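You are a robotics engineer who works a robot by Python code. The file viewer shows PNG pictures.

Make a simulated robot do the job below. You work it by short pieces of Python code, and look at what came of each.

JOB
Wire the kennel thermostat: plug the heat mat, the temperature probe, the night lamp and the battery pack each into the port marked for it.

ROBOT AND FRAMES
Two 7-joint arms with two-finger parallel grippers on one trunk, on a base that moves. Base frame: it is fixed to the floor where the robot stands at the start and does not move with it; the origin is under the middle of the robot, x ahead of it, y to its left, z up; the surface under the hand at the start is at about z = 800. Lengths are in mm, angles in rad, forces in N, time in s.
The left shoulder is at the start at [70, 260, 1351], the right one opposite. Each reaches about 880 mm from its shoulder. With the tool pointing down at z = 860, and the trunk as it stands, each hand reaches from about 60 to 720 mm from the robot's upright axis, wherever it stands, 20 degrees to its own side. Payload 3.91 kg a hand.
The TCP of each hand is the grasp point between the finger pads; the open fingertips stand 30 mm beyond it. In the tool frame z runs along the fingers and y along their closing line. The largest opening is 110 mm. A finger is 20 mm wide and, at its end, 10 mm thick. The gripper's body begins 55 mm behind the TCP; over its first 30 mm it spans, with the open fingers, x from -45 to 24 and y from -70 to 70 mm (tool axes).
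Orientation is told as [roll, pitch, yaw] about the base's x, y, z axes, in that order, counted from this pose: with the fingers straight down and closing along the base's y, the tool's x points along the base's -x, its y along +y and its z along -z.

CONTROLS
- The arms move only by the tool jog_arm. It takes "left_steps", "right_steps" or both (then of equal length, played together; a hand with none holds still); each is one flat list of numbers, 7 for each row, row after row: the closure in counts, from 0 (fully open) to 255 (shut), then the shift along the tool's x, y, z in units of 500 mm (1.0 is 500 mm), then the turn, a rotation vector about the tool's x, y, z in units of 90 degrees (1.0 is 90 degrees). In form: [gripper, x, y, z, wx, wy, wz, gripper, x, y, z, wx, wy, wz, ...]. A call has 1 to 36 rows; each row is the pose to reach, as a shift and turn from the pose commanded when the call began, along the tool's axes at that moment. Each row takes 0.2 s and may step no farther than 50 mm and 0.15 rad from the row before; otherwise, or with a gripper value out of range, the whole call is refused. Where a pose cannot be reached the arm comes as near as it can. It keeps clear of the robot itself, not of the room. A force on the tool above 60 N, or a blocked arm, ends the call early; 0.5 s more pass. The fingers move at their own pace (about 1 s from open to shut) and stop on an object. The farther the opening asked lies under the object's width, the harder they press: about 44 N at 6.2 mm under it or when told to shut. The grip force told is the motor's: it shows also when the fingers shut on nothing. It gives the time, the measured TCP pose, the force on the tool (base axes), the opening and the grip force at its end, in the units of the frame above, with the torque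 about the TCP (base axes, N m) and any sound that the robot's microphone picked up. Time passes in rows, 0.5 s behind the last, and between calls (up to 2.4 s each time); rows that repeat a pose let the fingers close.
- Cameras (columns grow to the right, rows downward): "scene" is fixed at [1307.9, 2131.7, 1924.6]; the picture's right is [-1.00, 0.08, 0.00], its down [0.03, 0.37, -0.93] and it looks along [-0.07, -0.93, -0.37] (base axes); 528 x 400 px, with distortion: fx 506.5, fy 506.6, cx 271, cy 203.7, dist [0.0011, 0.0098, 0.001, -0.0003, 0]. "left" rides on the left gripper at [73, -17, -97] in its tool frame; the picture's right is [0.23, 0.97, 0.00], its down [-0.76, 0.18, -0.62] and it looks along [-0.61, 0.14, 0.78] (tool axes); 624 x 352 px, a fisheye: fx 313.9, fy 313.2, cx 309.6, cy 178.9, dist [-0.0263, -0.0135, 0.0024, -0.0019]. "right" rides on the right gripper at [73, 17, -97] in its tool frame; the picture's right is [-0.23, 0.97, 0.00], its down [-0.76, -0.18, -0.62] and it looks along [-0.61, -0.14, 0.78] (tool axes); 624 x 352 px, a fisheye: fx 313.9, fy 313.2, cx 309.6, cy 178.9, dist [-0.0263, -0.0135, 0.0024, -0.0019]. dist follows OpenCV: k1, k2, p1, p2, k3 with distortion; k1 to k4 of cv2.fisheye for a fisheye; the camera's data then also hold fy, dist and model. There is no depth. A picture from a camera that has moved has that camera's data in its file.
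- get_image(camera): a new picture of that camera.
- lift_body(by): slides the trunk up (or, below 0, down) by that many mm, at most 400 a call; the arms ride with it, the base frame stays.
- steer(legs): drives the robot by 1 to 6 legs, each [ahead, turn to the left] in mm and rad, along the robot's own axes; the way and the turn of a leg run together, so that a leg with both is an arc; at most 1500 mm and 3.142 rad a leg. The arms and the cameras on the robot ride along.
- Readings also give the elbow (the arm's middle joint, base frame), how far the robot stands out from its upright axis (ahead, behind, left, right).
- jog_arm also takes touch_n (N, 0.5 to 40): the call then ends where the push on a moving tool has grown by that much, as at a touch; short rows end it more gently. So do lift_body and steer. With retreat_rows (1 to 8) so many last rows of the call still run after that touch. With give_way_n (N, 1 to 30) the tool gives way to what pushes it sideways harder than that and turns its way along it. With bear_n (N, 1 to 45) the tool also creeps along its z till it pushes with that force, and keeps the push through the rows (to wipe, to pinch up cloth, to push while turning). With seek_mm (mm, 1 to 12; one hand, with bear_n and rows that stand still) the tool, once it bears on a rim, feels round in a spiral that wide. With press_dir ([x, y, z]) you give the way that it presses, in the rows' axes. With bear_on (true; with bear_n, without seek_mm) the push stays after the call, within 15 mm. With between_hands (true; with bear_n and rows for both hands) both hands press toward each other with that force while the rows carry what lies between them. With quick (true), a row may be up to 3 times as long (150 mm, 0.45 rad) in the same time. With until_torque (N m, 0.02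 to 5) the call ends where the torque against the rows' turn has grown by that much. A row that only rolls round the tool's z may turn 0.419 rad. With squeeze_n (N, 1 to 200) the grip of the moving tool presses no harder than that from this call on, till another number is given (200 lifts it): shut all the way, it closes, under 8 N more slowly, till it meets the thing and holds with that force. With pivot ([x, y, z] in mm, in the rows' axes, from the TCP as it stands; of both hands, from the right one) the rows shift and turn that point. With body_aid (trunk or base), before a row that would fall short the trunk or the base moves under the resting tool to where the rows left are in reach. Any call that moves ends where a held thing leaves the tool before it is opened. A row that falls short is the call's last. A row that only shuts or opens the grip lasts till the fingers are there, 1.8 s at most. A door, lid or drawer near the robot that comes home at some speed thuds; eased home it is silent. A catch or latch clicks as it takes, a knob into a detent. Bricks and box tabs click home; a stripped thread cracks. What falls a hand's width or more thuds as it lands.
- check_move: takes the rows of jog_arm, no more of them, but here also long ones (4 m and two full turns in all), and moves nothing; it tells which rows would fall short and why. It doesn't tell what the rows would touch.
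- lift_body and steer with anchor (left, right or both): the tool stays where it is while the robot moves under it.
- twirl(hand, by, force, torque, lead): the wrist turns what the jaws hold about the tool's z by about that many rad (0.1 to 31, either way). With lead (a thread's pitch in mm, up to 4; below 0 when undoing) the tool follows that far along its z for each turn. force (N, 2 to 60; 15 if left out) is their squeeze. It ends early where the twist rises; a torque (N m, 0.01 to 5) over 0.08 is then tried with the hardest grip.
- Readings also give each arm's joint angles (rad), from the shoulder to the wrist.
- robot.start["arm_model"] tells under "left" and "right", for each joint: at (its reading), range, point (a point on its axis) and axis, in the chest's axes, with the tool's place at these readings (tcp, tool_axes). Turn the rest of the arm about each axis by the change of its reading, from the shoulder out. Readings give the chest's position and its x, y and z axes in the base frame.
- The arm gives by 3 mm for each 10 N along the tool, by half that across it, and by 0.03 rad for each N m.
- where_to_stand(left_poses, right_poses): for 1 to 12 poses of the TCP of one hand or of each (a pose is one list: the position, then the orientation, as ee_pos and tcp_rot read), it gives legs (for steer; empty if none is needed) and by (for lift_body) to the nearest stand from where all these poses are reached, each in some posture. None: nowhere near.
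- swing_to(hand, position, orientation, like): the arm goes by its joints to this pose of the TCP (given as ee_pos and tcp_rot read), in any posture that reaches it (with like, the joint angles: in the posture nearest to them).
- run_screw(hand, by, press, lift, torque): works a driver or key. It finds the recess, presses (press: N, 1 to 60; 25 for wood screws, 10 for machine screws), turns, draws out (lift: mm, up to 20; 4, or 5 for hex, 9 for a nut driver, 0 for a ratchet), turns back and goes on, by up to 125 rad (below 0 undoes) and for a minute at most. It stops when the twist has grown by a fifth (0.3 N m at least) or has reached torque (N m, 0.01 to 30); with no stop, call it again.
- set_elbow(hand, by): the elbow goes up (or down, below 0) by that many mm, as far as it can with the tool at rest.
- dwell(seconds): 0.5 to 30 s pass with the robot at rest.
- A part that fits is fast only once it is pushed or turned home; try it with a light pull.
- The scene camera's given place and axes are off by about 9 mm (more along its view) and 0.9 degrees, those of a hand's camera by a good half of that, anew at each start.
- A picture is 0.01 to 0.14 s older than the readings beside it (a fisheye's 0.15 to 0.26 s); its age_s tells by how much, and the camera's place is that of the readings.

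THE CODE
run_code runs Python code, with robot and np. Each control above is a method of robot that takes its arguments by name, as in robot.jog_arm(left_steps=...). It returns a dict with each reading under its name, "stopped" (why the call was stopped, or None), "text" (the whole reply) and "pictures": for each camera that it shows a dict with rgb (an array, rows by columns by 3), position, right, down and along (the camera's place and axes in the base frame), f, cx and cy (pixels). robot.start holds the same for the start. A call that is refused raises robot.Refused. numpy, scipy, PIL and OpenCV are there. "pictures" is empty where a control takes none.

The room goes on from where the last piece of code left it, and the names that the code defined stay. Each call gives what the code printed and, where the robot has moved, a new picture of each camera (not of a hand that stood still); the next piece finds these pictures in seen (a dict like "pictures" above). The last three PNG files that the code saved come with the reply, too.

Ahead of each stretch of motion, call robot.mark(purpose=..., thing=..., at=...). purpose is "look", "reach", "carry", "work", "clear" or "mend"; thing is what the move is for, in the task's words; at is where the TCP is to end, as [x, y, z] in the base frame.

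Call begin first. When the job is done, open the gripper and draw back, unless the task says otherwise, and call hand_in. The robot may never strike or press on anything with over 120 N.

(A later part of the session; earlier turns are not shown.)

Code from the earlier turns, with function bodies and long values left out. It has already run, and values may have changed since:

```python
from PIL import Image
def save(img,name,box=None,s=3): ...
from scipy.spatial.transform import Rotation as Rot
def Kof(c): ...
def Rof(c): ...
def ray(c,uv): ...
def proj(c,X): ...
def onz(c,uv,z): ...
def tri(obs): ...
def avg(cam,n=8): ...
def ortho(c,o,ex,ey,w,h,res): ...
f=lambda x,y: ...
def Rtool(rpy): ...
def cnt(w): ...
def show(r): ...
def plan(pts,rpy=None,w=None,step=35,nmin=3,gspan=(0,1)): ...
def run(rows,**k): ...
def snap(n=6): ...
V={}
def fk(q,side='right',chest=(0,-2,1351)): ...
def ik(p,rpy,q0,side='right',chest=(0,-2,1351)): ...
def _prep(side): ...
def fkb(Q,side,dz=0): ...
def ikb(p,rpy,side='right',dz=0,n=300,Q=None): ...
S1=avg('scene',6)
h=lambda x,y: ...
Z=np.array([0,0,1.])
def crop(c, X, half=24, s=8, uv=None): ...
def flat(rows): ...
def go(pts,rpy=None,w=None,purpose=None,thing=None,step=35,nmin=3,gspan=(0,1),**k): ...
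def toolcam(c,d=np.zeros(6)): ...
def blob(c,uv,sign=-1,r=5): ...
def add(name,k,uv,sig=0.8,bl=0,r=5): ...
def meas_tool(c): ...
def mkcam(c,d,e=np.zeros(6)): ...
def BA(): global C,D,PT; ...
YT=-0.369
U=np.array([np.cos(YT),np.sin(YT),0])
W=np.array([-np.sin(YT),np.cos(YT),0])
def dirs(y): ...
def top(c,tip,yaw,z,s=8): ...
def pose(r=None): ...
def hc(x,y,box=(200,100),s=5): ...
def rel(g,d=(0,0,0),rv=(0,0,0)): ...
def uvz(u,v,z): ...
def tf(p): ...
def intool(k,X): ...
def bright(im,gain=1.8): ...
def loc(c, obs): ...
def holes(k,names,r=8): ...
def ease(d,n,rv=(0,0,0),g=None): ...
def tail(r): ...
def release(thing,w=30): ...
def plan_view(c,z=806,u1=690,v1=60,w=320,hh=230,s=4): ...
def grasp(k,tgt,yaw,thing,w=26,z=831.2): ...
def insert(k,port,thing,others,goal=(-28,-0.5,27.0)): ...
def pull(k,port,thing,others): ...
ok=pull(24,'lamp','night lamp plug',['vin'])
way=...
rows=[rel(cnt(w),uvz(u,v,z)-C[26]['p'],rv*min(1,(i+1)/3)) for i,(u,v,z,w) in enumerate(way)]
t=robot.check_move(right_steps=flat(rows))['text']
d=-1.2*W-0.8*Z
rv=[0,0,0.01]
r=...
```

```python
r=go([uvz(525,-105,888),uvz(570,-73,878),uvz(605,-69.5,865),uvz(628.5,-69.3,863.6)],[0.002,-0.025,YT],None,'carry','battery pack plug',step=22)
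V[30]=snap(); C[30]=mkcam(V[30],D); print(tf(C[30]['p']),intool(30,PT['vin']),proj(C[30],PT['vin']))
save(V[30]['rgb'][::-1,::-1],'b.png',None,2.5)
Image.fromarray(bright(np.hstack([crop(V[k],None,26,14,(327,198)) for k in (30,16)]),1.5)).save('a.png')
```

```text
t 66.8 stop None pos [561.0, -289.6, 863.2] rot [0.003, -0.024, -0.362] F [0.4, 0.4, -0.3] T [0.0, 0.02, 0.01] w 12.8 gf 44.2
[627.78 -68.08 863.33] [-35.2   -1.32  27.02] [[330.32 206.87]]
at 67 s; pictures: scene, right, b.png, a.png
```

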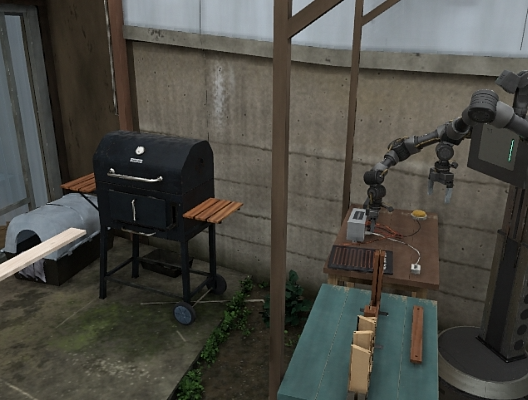

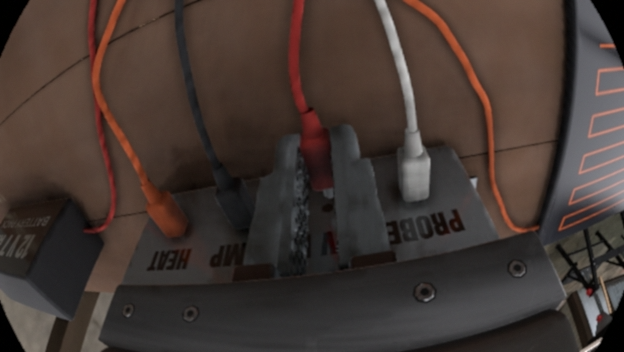

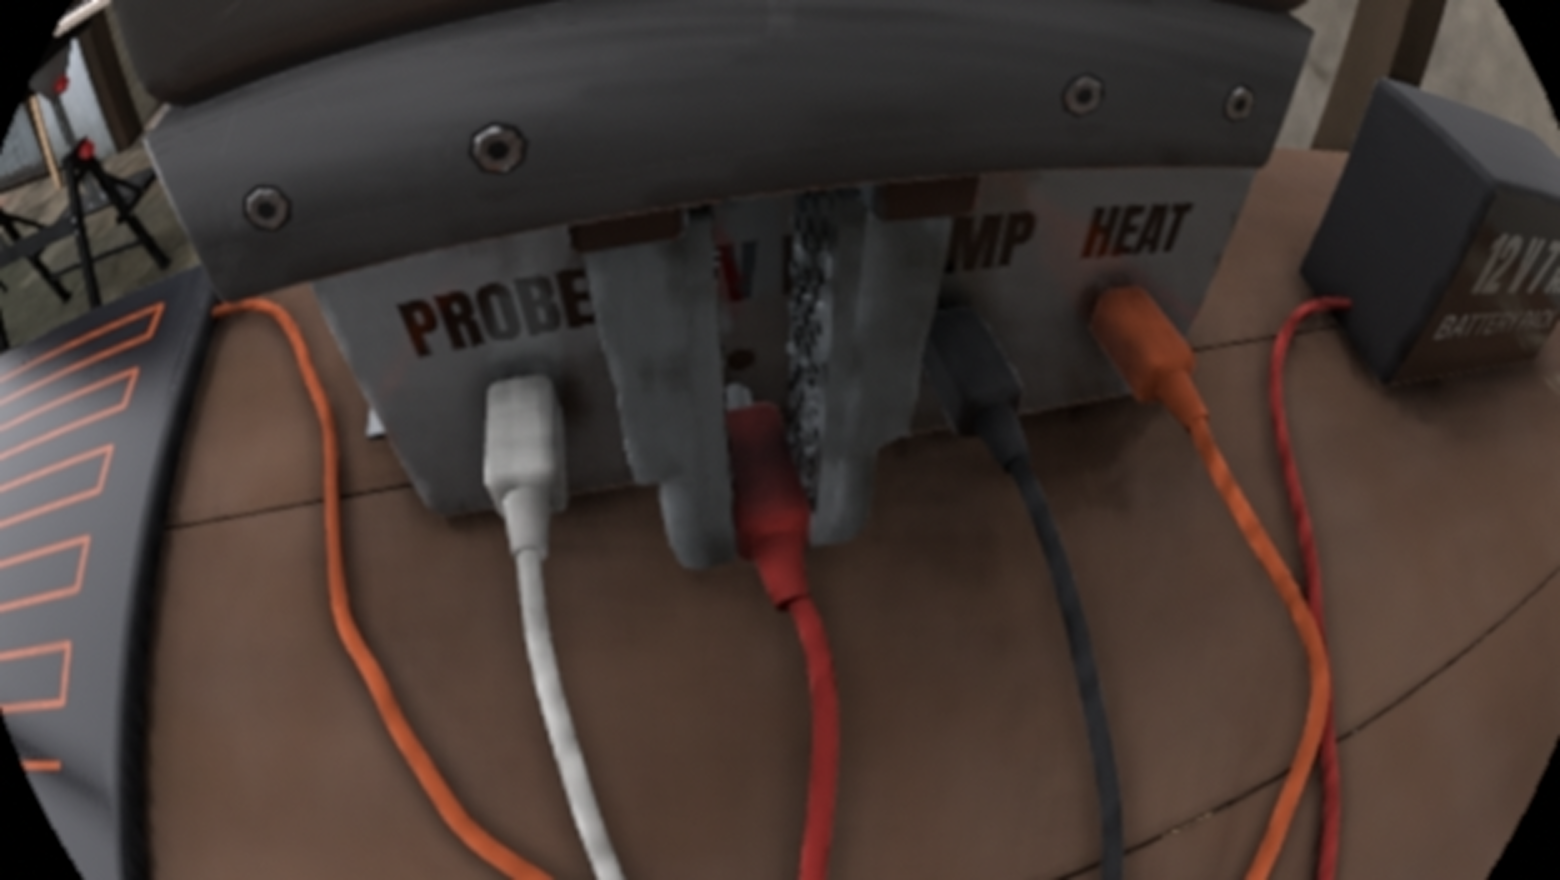

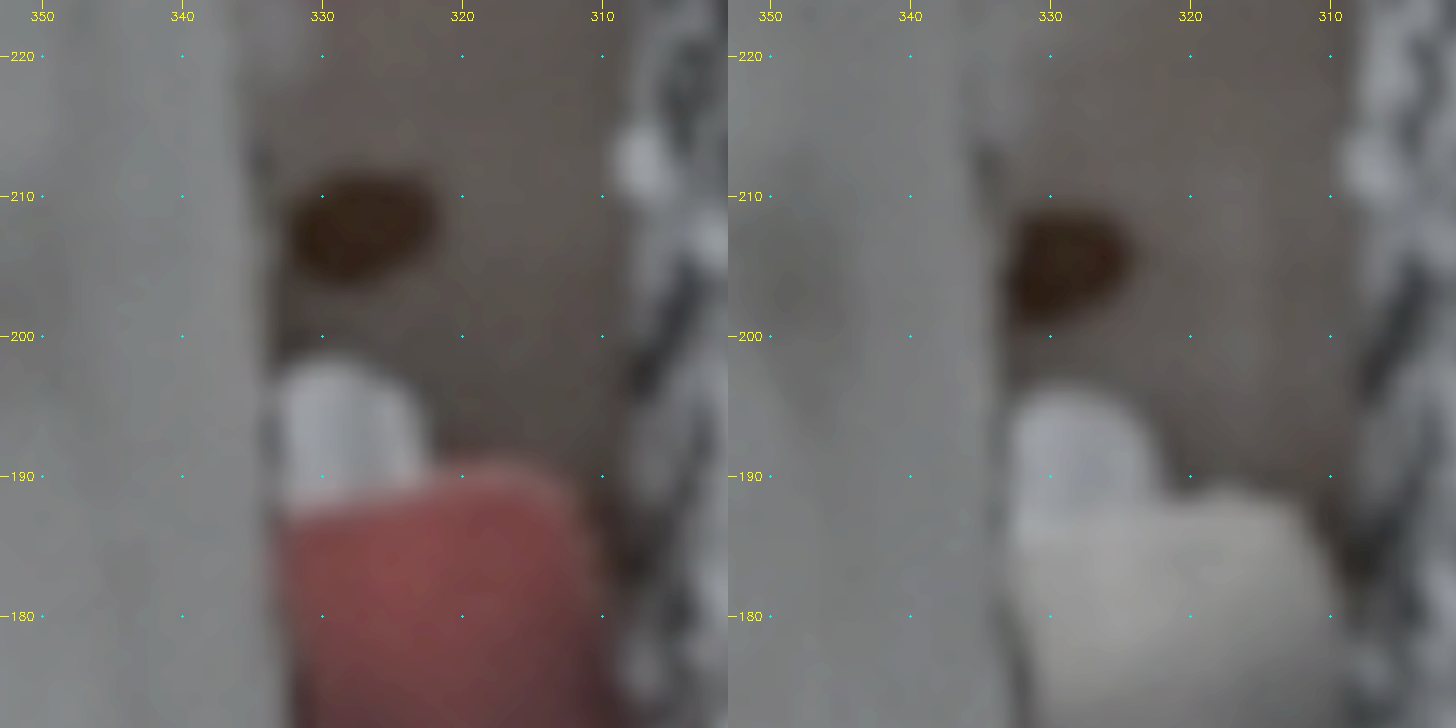

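```python
C[30]=loc(V[30],[('vin',np.array([327.3,207.7]))]); print(intool(30,PT['vin']))
d=C[30]['R']@(intool(30,PT['vin'])-np.array([-29.3,-0.6,27.2])); print(tf(d))
robot.mark(purpose='work',thing='battery pack plug',at=[float(x) for x in pose()[0]+d+12*U])
r=run(ease(d,3),touch_n=5); tail(r)
V[31]=snap(); C[31]=mkcam(V[31],D); print(intool(31,PT['vin']))
Image.fromarray(bright(np.hstack([crop(V[k],None,20,14,(327,196)) for k in (31,10,23)]),1.6)).save('a.png')
```

```text
loc [ 0.42  1.55 -0.08] [ 0.09 -0.03  0.13] [ 0.14 -0.03]
[-35.36  -2.93  26.93]
[ 6.07 -2.29  0.41]
t 67.7 stop None pos [566.6, -294.0, 863.5] rot [0.003, -0.024, -0.362] F [-0.3, 0.9, -0.1] T [0.01, -0.04, 0.0] w 12.8 gf 44.4
right_elbow: [407.6, -434.6, 1243.0] | stops so far: 1
[-28.37   0.04  27.16]
at 68 s; pictures: scene, right, a.png
```

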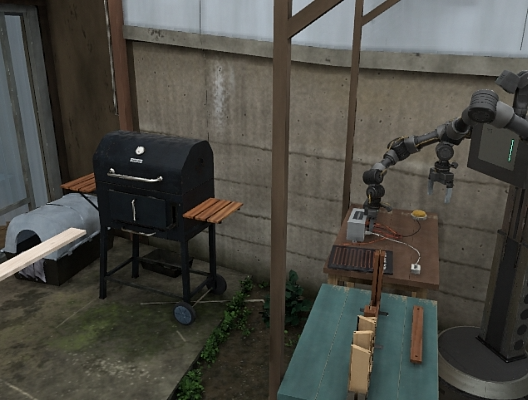

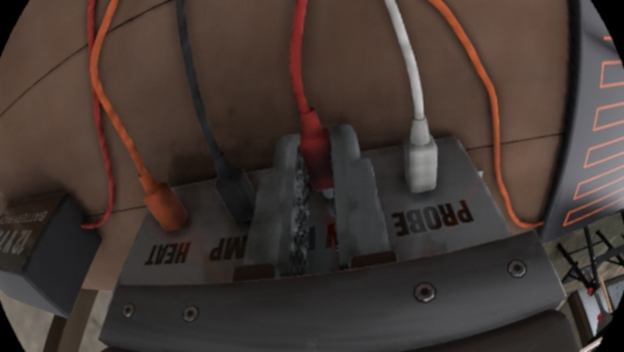

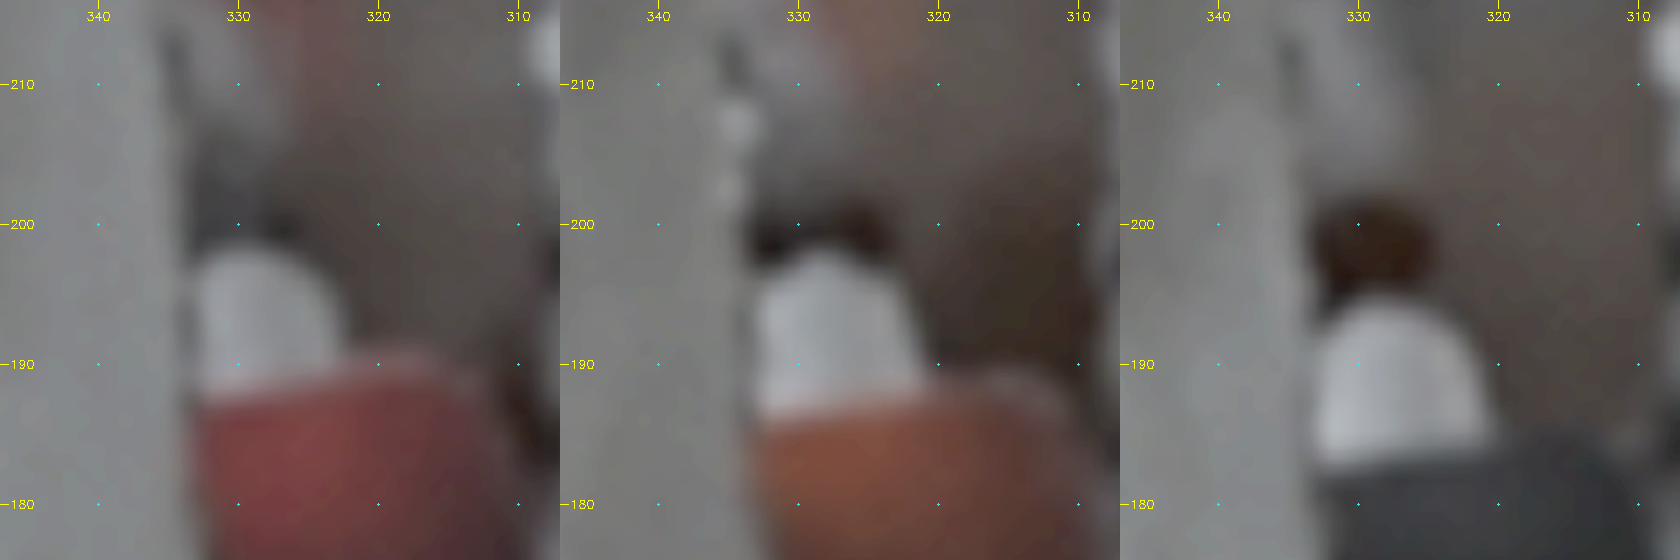

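```python
r=run([rel(255)]*3,bear_n=20,seek_mm=3,press_dir=[float(x) for x in pose()[1].T@U]); tail(r)
V[32]=snap(); C[32]=mkcam(V[32],D); print(intool(32,PT['vin']),tf(r['right_contact_force']))
Image.fromarray(bright(np.hstack([crop(V[j],None,50,8,(322,165)) for j in (32,11)]),1.4)).save('a.png')
```

```text
t 71.3 stop stopped in row 3 (right hand): it sank and bears again, or is held from two sides; the commanded pose is now the measured one pos [576.4, -298.2, 865.3] rot [0.002, 0.034, -0.366] F [-6.4, 2.2, 4.8] T [0.0, 0.08, -0.04] w 12.8 gf 43.7
right_elbow: [418.1, -425.3, 1241.5] | the right tool went since the first touch: [7.4, -2.7, 1.3] | heard: snap | stops so far: 1 | stopped in row 3 (right hand): it sank and bears again, or is held from two sides; the commanded pose is now the measured one
[-19.55   0.4   27.59] [-6.76 -0.26  4.8 ]
at 71 s; pictures: scene, right, a.png
```

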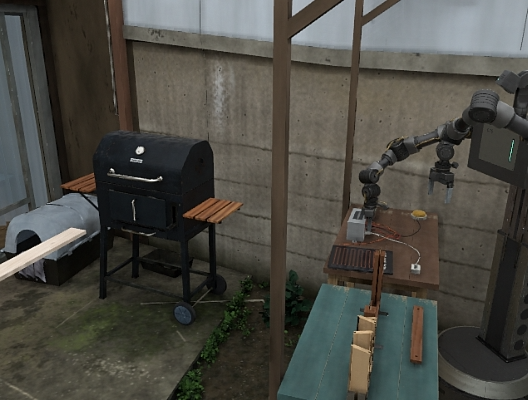

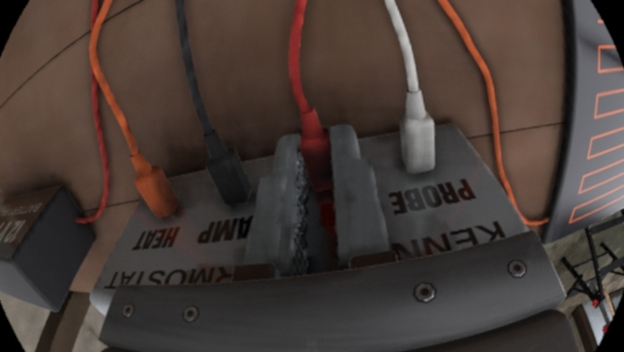

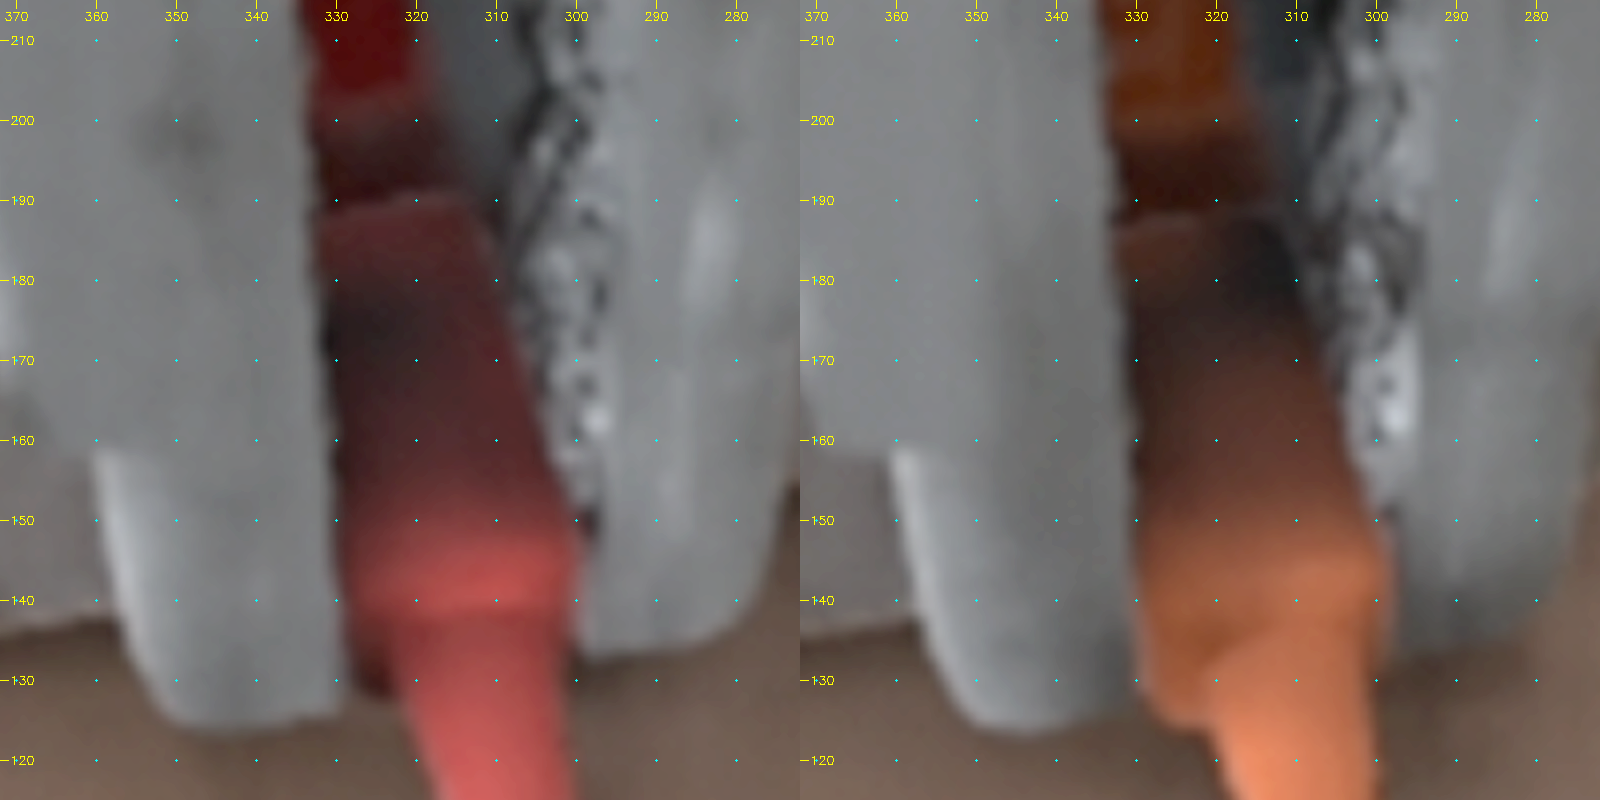

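```python
p0=pose()[0]; d=-3.7*U+1.0*Z
robot.mark(purpose='work',thing='battery pack plug',at=[float(x) for x in p0+d])
r=run([rel(255,d*e) for e in (.3,.6,.85,1,1,1)]); tail(r)
F=tf(r['right_contact_force']); mv=tf(pose()[0]-p0); print(F,mv)
if F[0]>1.5 and abs(mv[0])<1.5:
    r=release('battery pack plug',26); p=tf(pose()[0])
    V[33]=snap(); C[33]=mkcam(V[33],D)
    r=go([uvz(p[0]-5,p[1],p[2]+28),uvz(618,-76,925),uvz(590,-92,950)],[0,0,-0.33],110,'clear','battery pack plug',step=22,gspan=(0.45,1))
    if r:
        V[34]=snap(); C[34]=mkcam(V[34],D); save(V[34]['rgb'][::-1,::-1],'a.png',None,2.5)
        Image.fromarray(np.vstack([plan_view(C[k],843,u1=690,v1=10,w=210,hh=85,s=7) for k in (33,34)])).save('b.png')
        S2=avg('scene',6); save(np.hstack([S1['rgb'][180:295,320:450],S2['rgb'][180:295,320:450]]),'c.png',None,6)
```

```text
t 72.7 stop None pos [576.2, -298.1, 865.2] rot [0.007, 0.024, -0.368] F [3.3, -1.5, 1.4] T [-0.08, -0.14, -0.01] w 12.8 gf 43.3
right_elbow: [416.2, -424.5, 1240.6] | stops so far: 1
[ 3.62 -0.21  1.4 ] [-0.22  0.02 -0.1 ]
t 73.7 stop None pos [576.3, -298.4, 864.9] rot [0.007, 0.024, -0.37] F [-0.2, -0.6, 0.1] T [-0.02, -0.01, 0.03] w 25.3 gf 0.0
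t 75.6 stop None pos [515.2, -296.5, 950.0] rot [0.001, 0.01, -0.327] F [0.2, -0.1, -0.2] T [0.0, 0.0, 0.01] w 109.9 gf 0.1
at 76 s; pictures: scene, right, a.png, b.png, c.png
```

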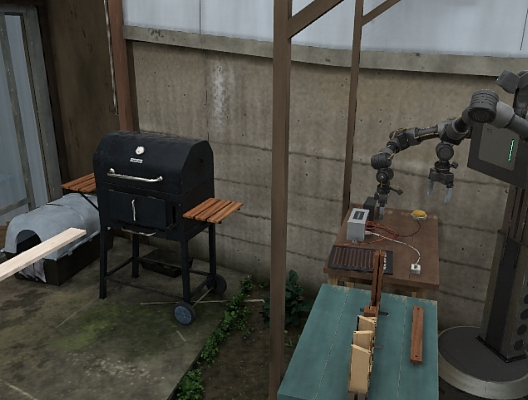

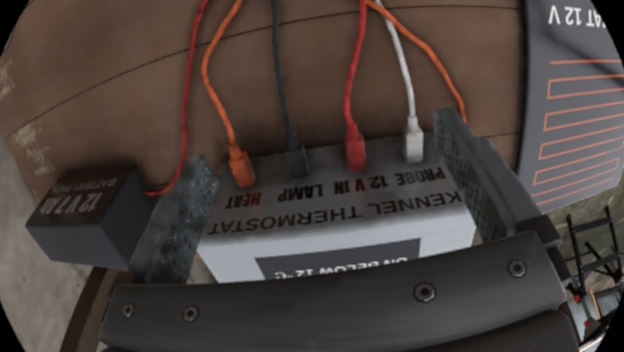

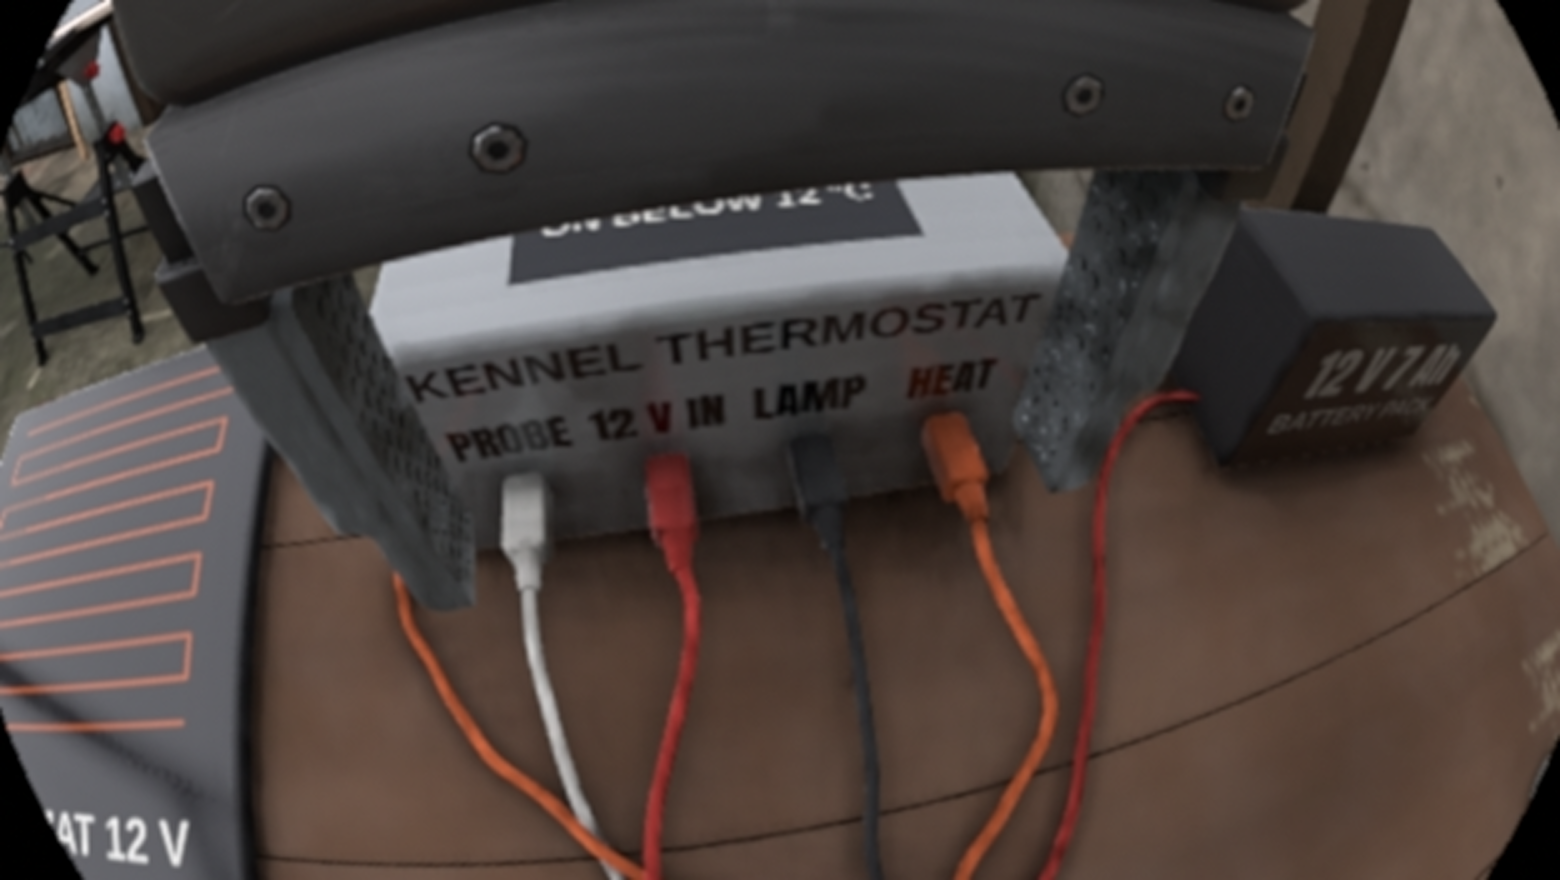

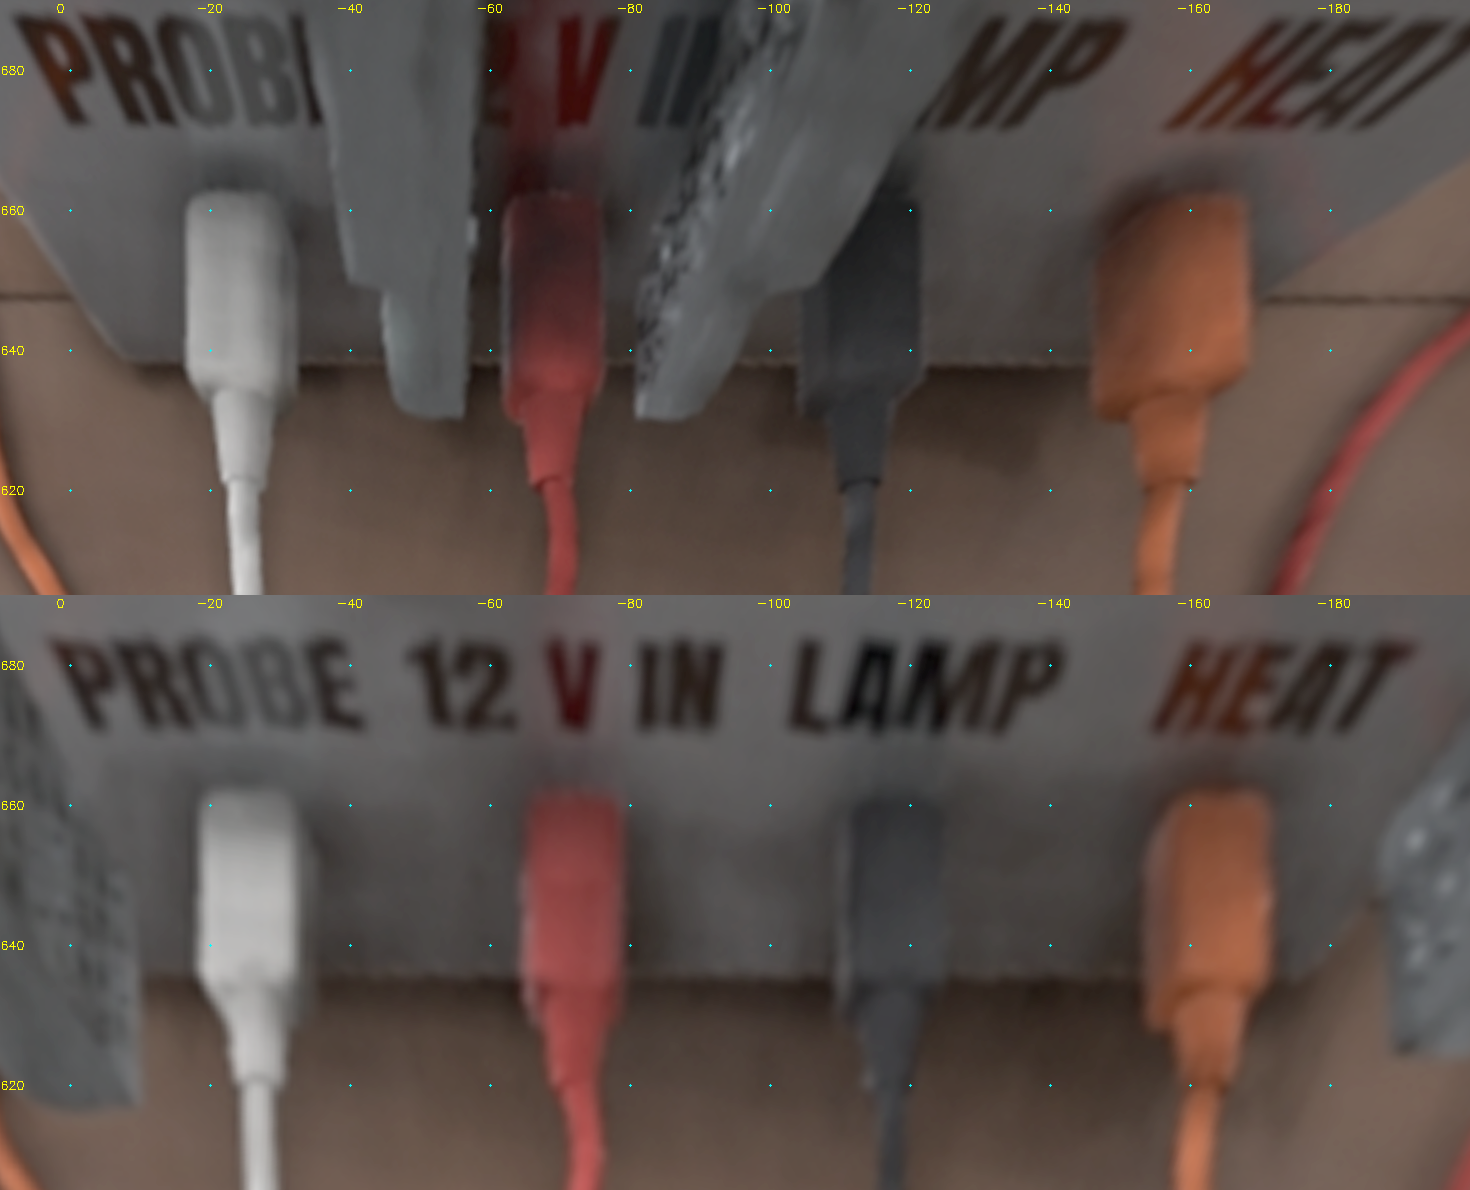

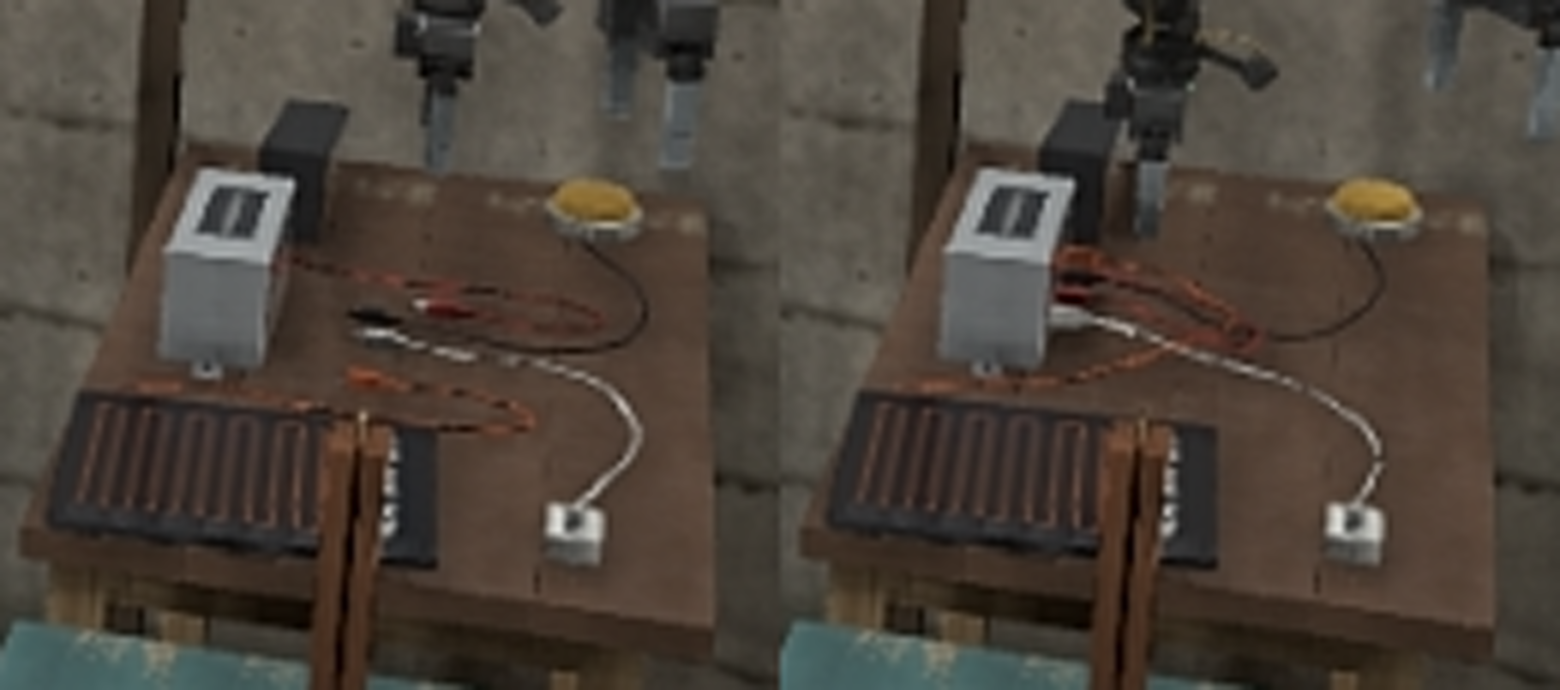

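Request:
hand_in()

```text
Handed in.
```

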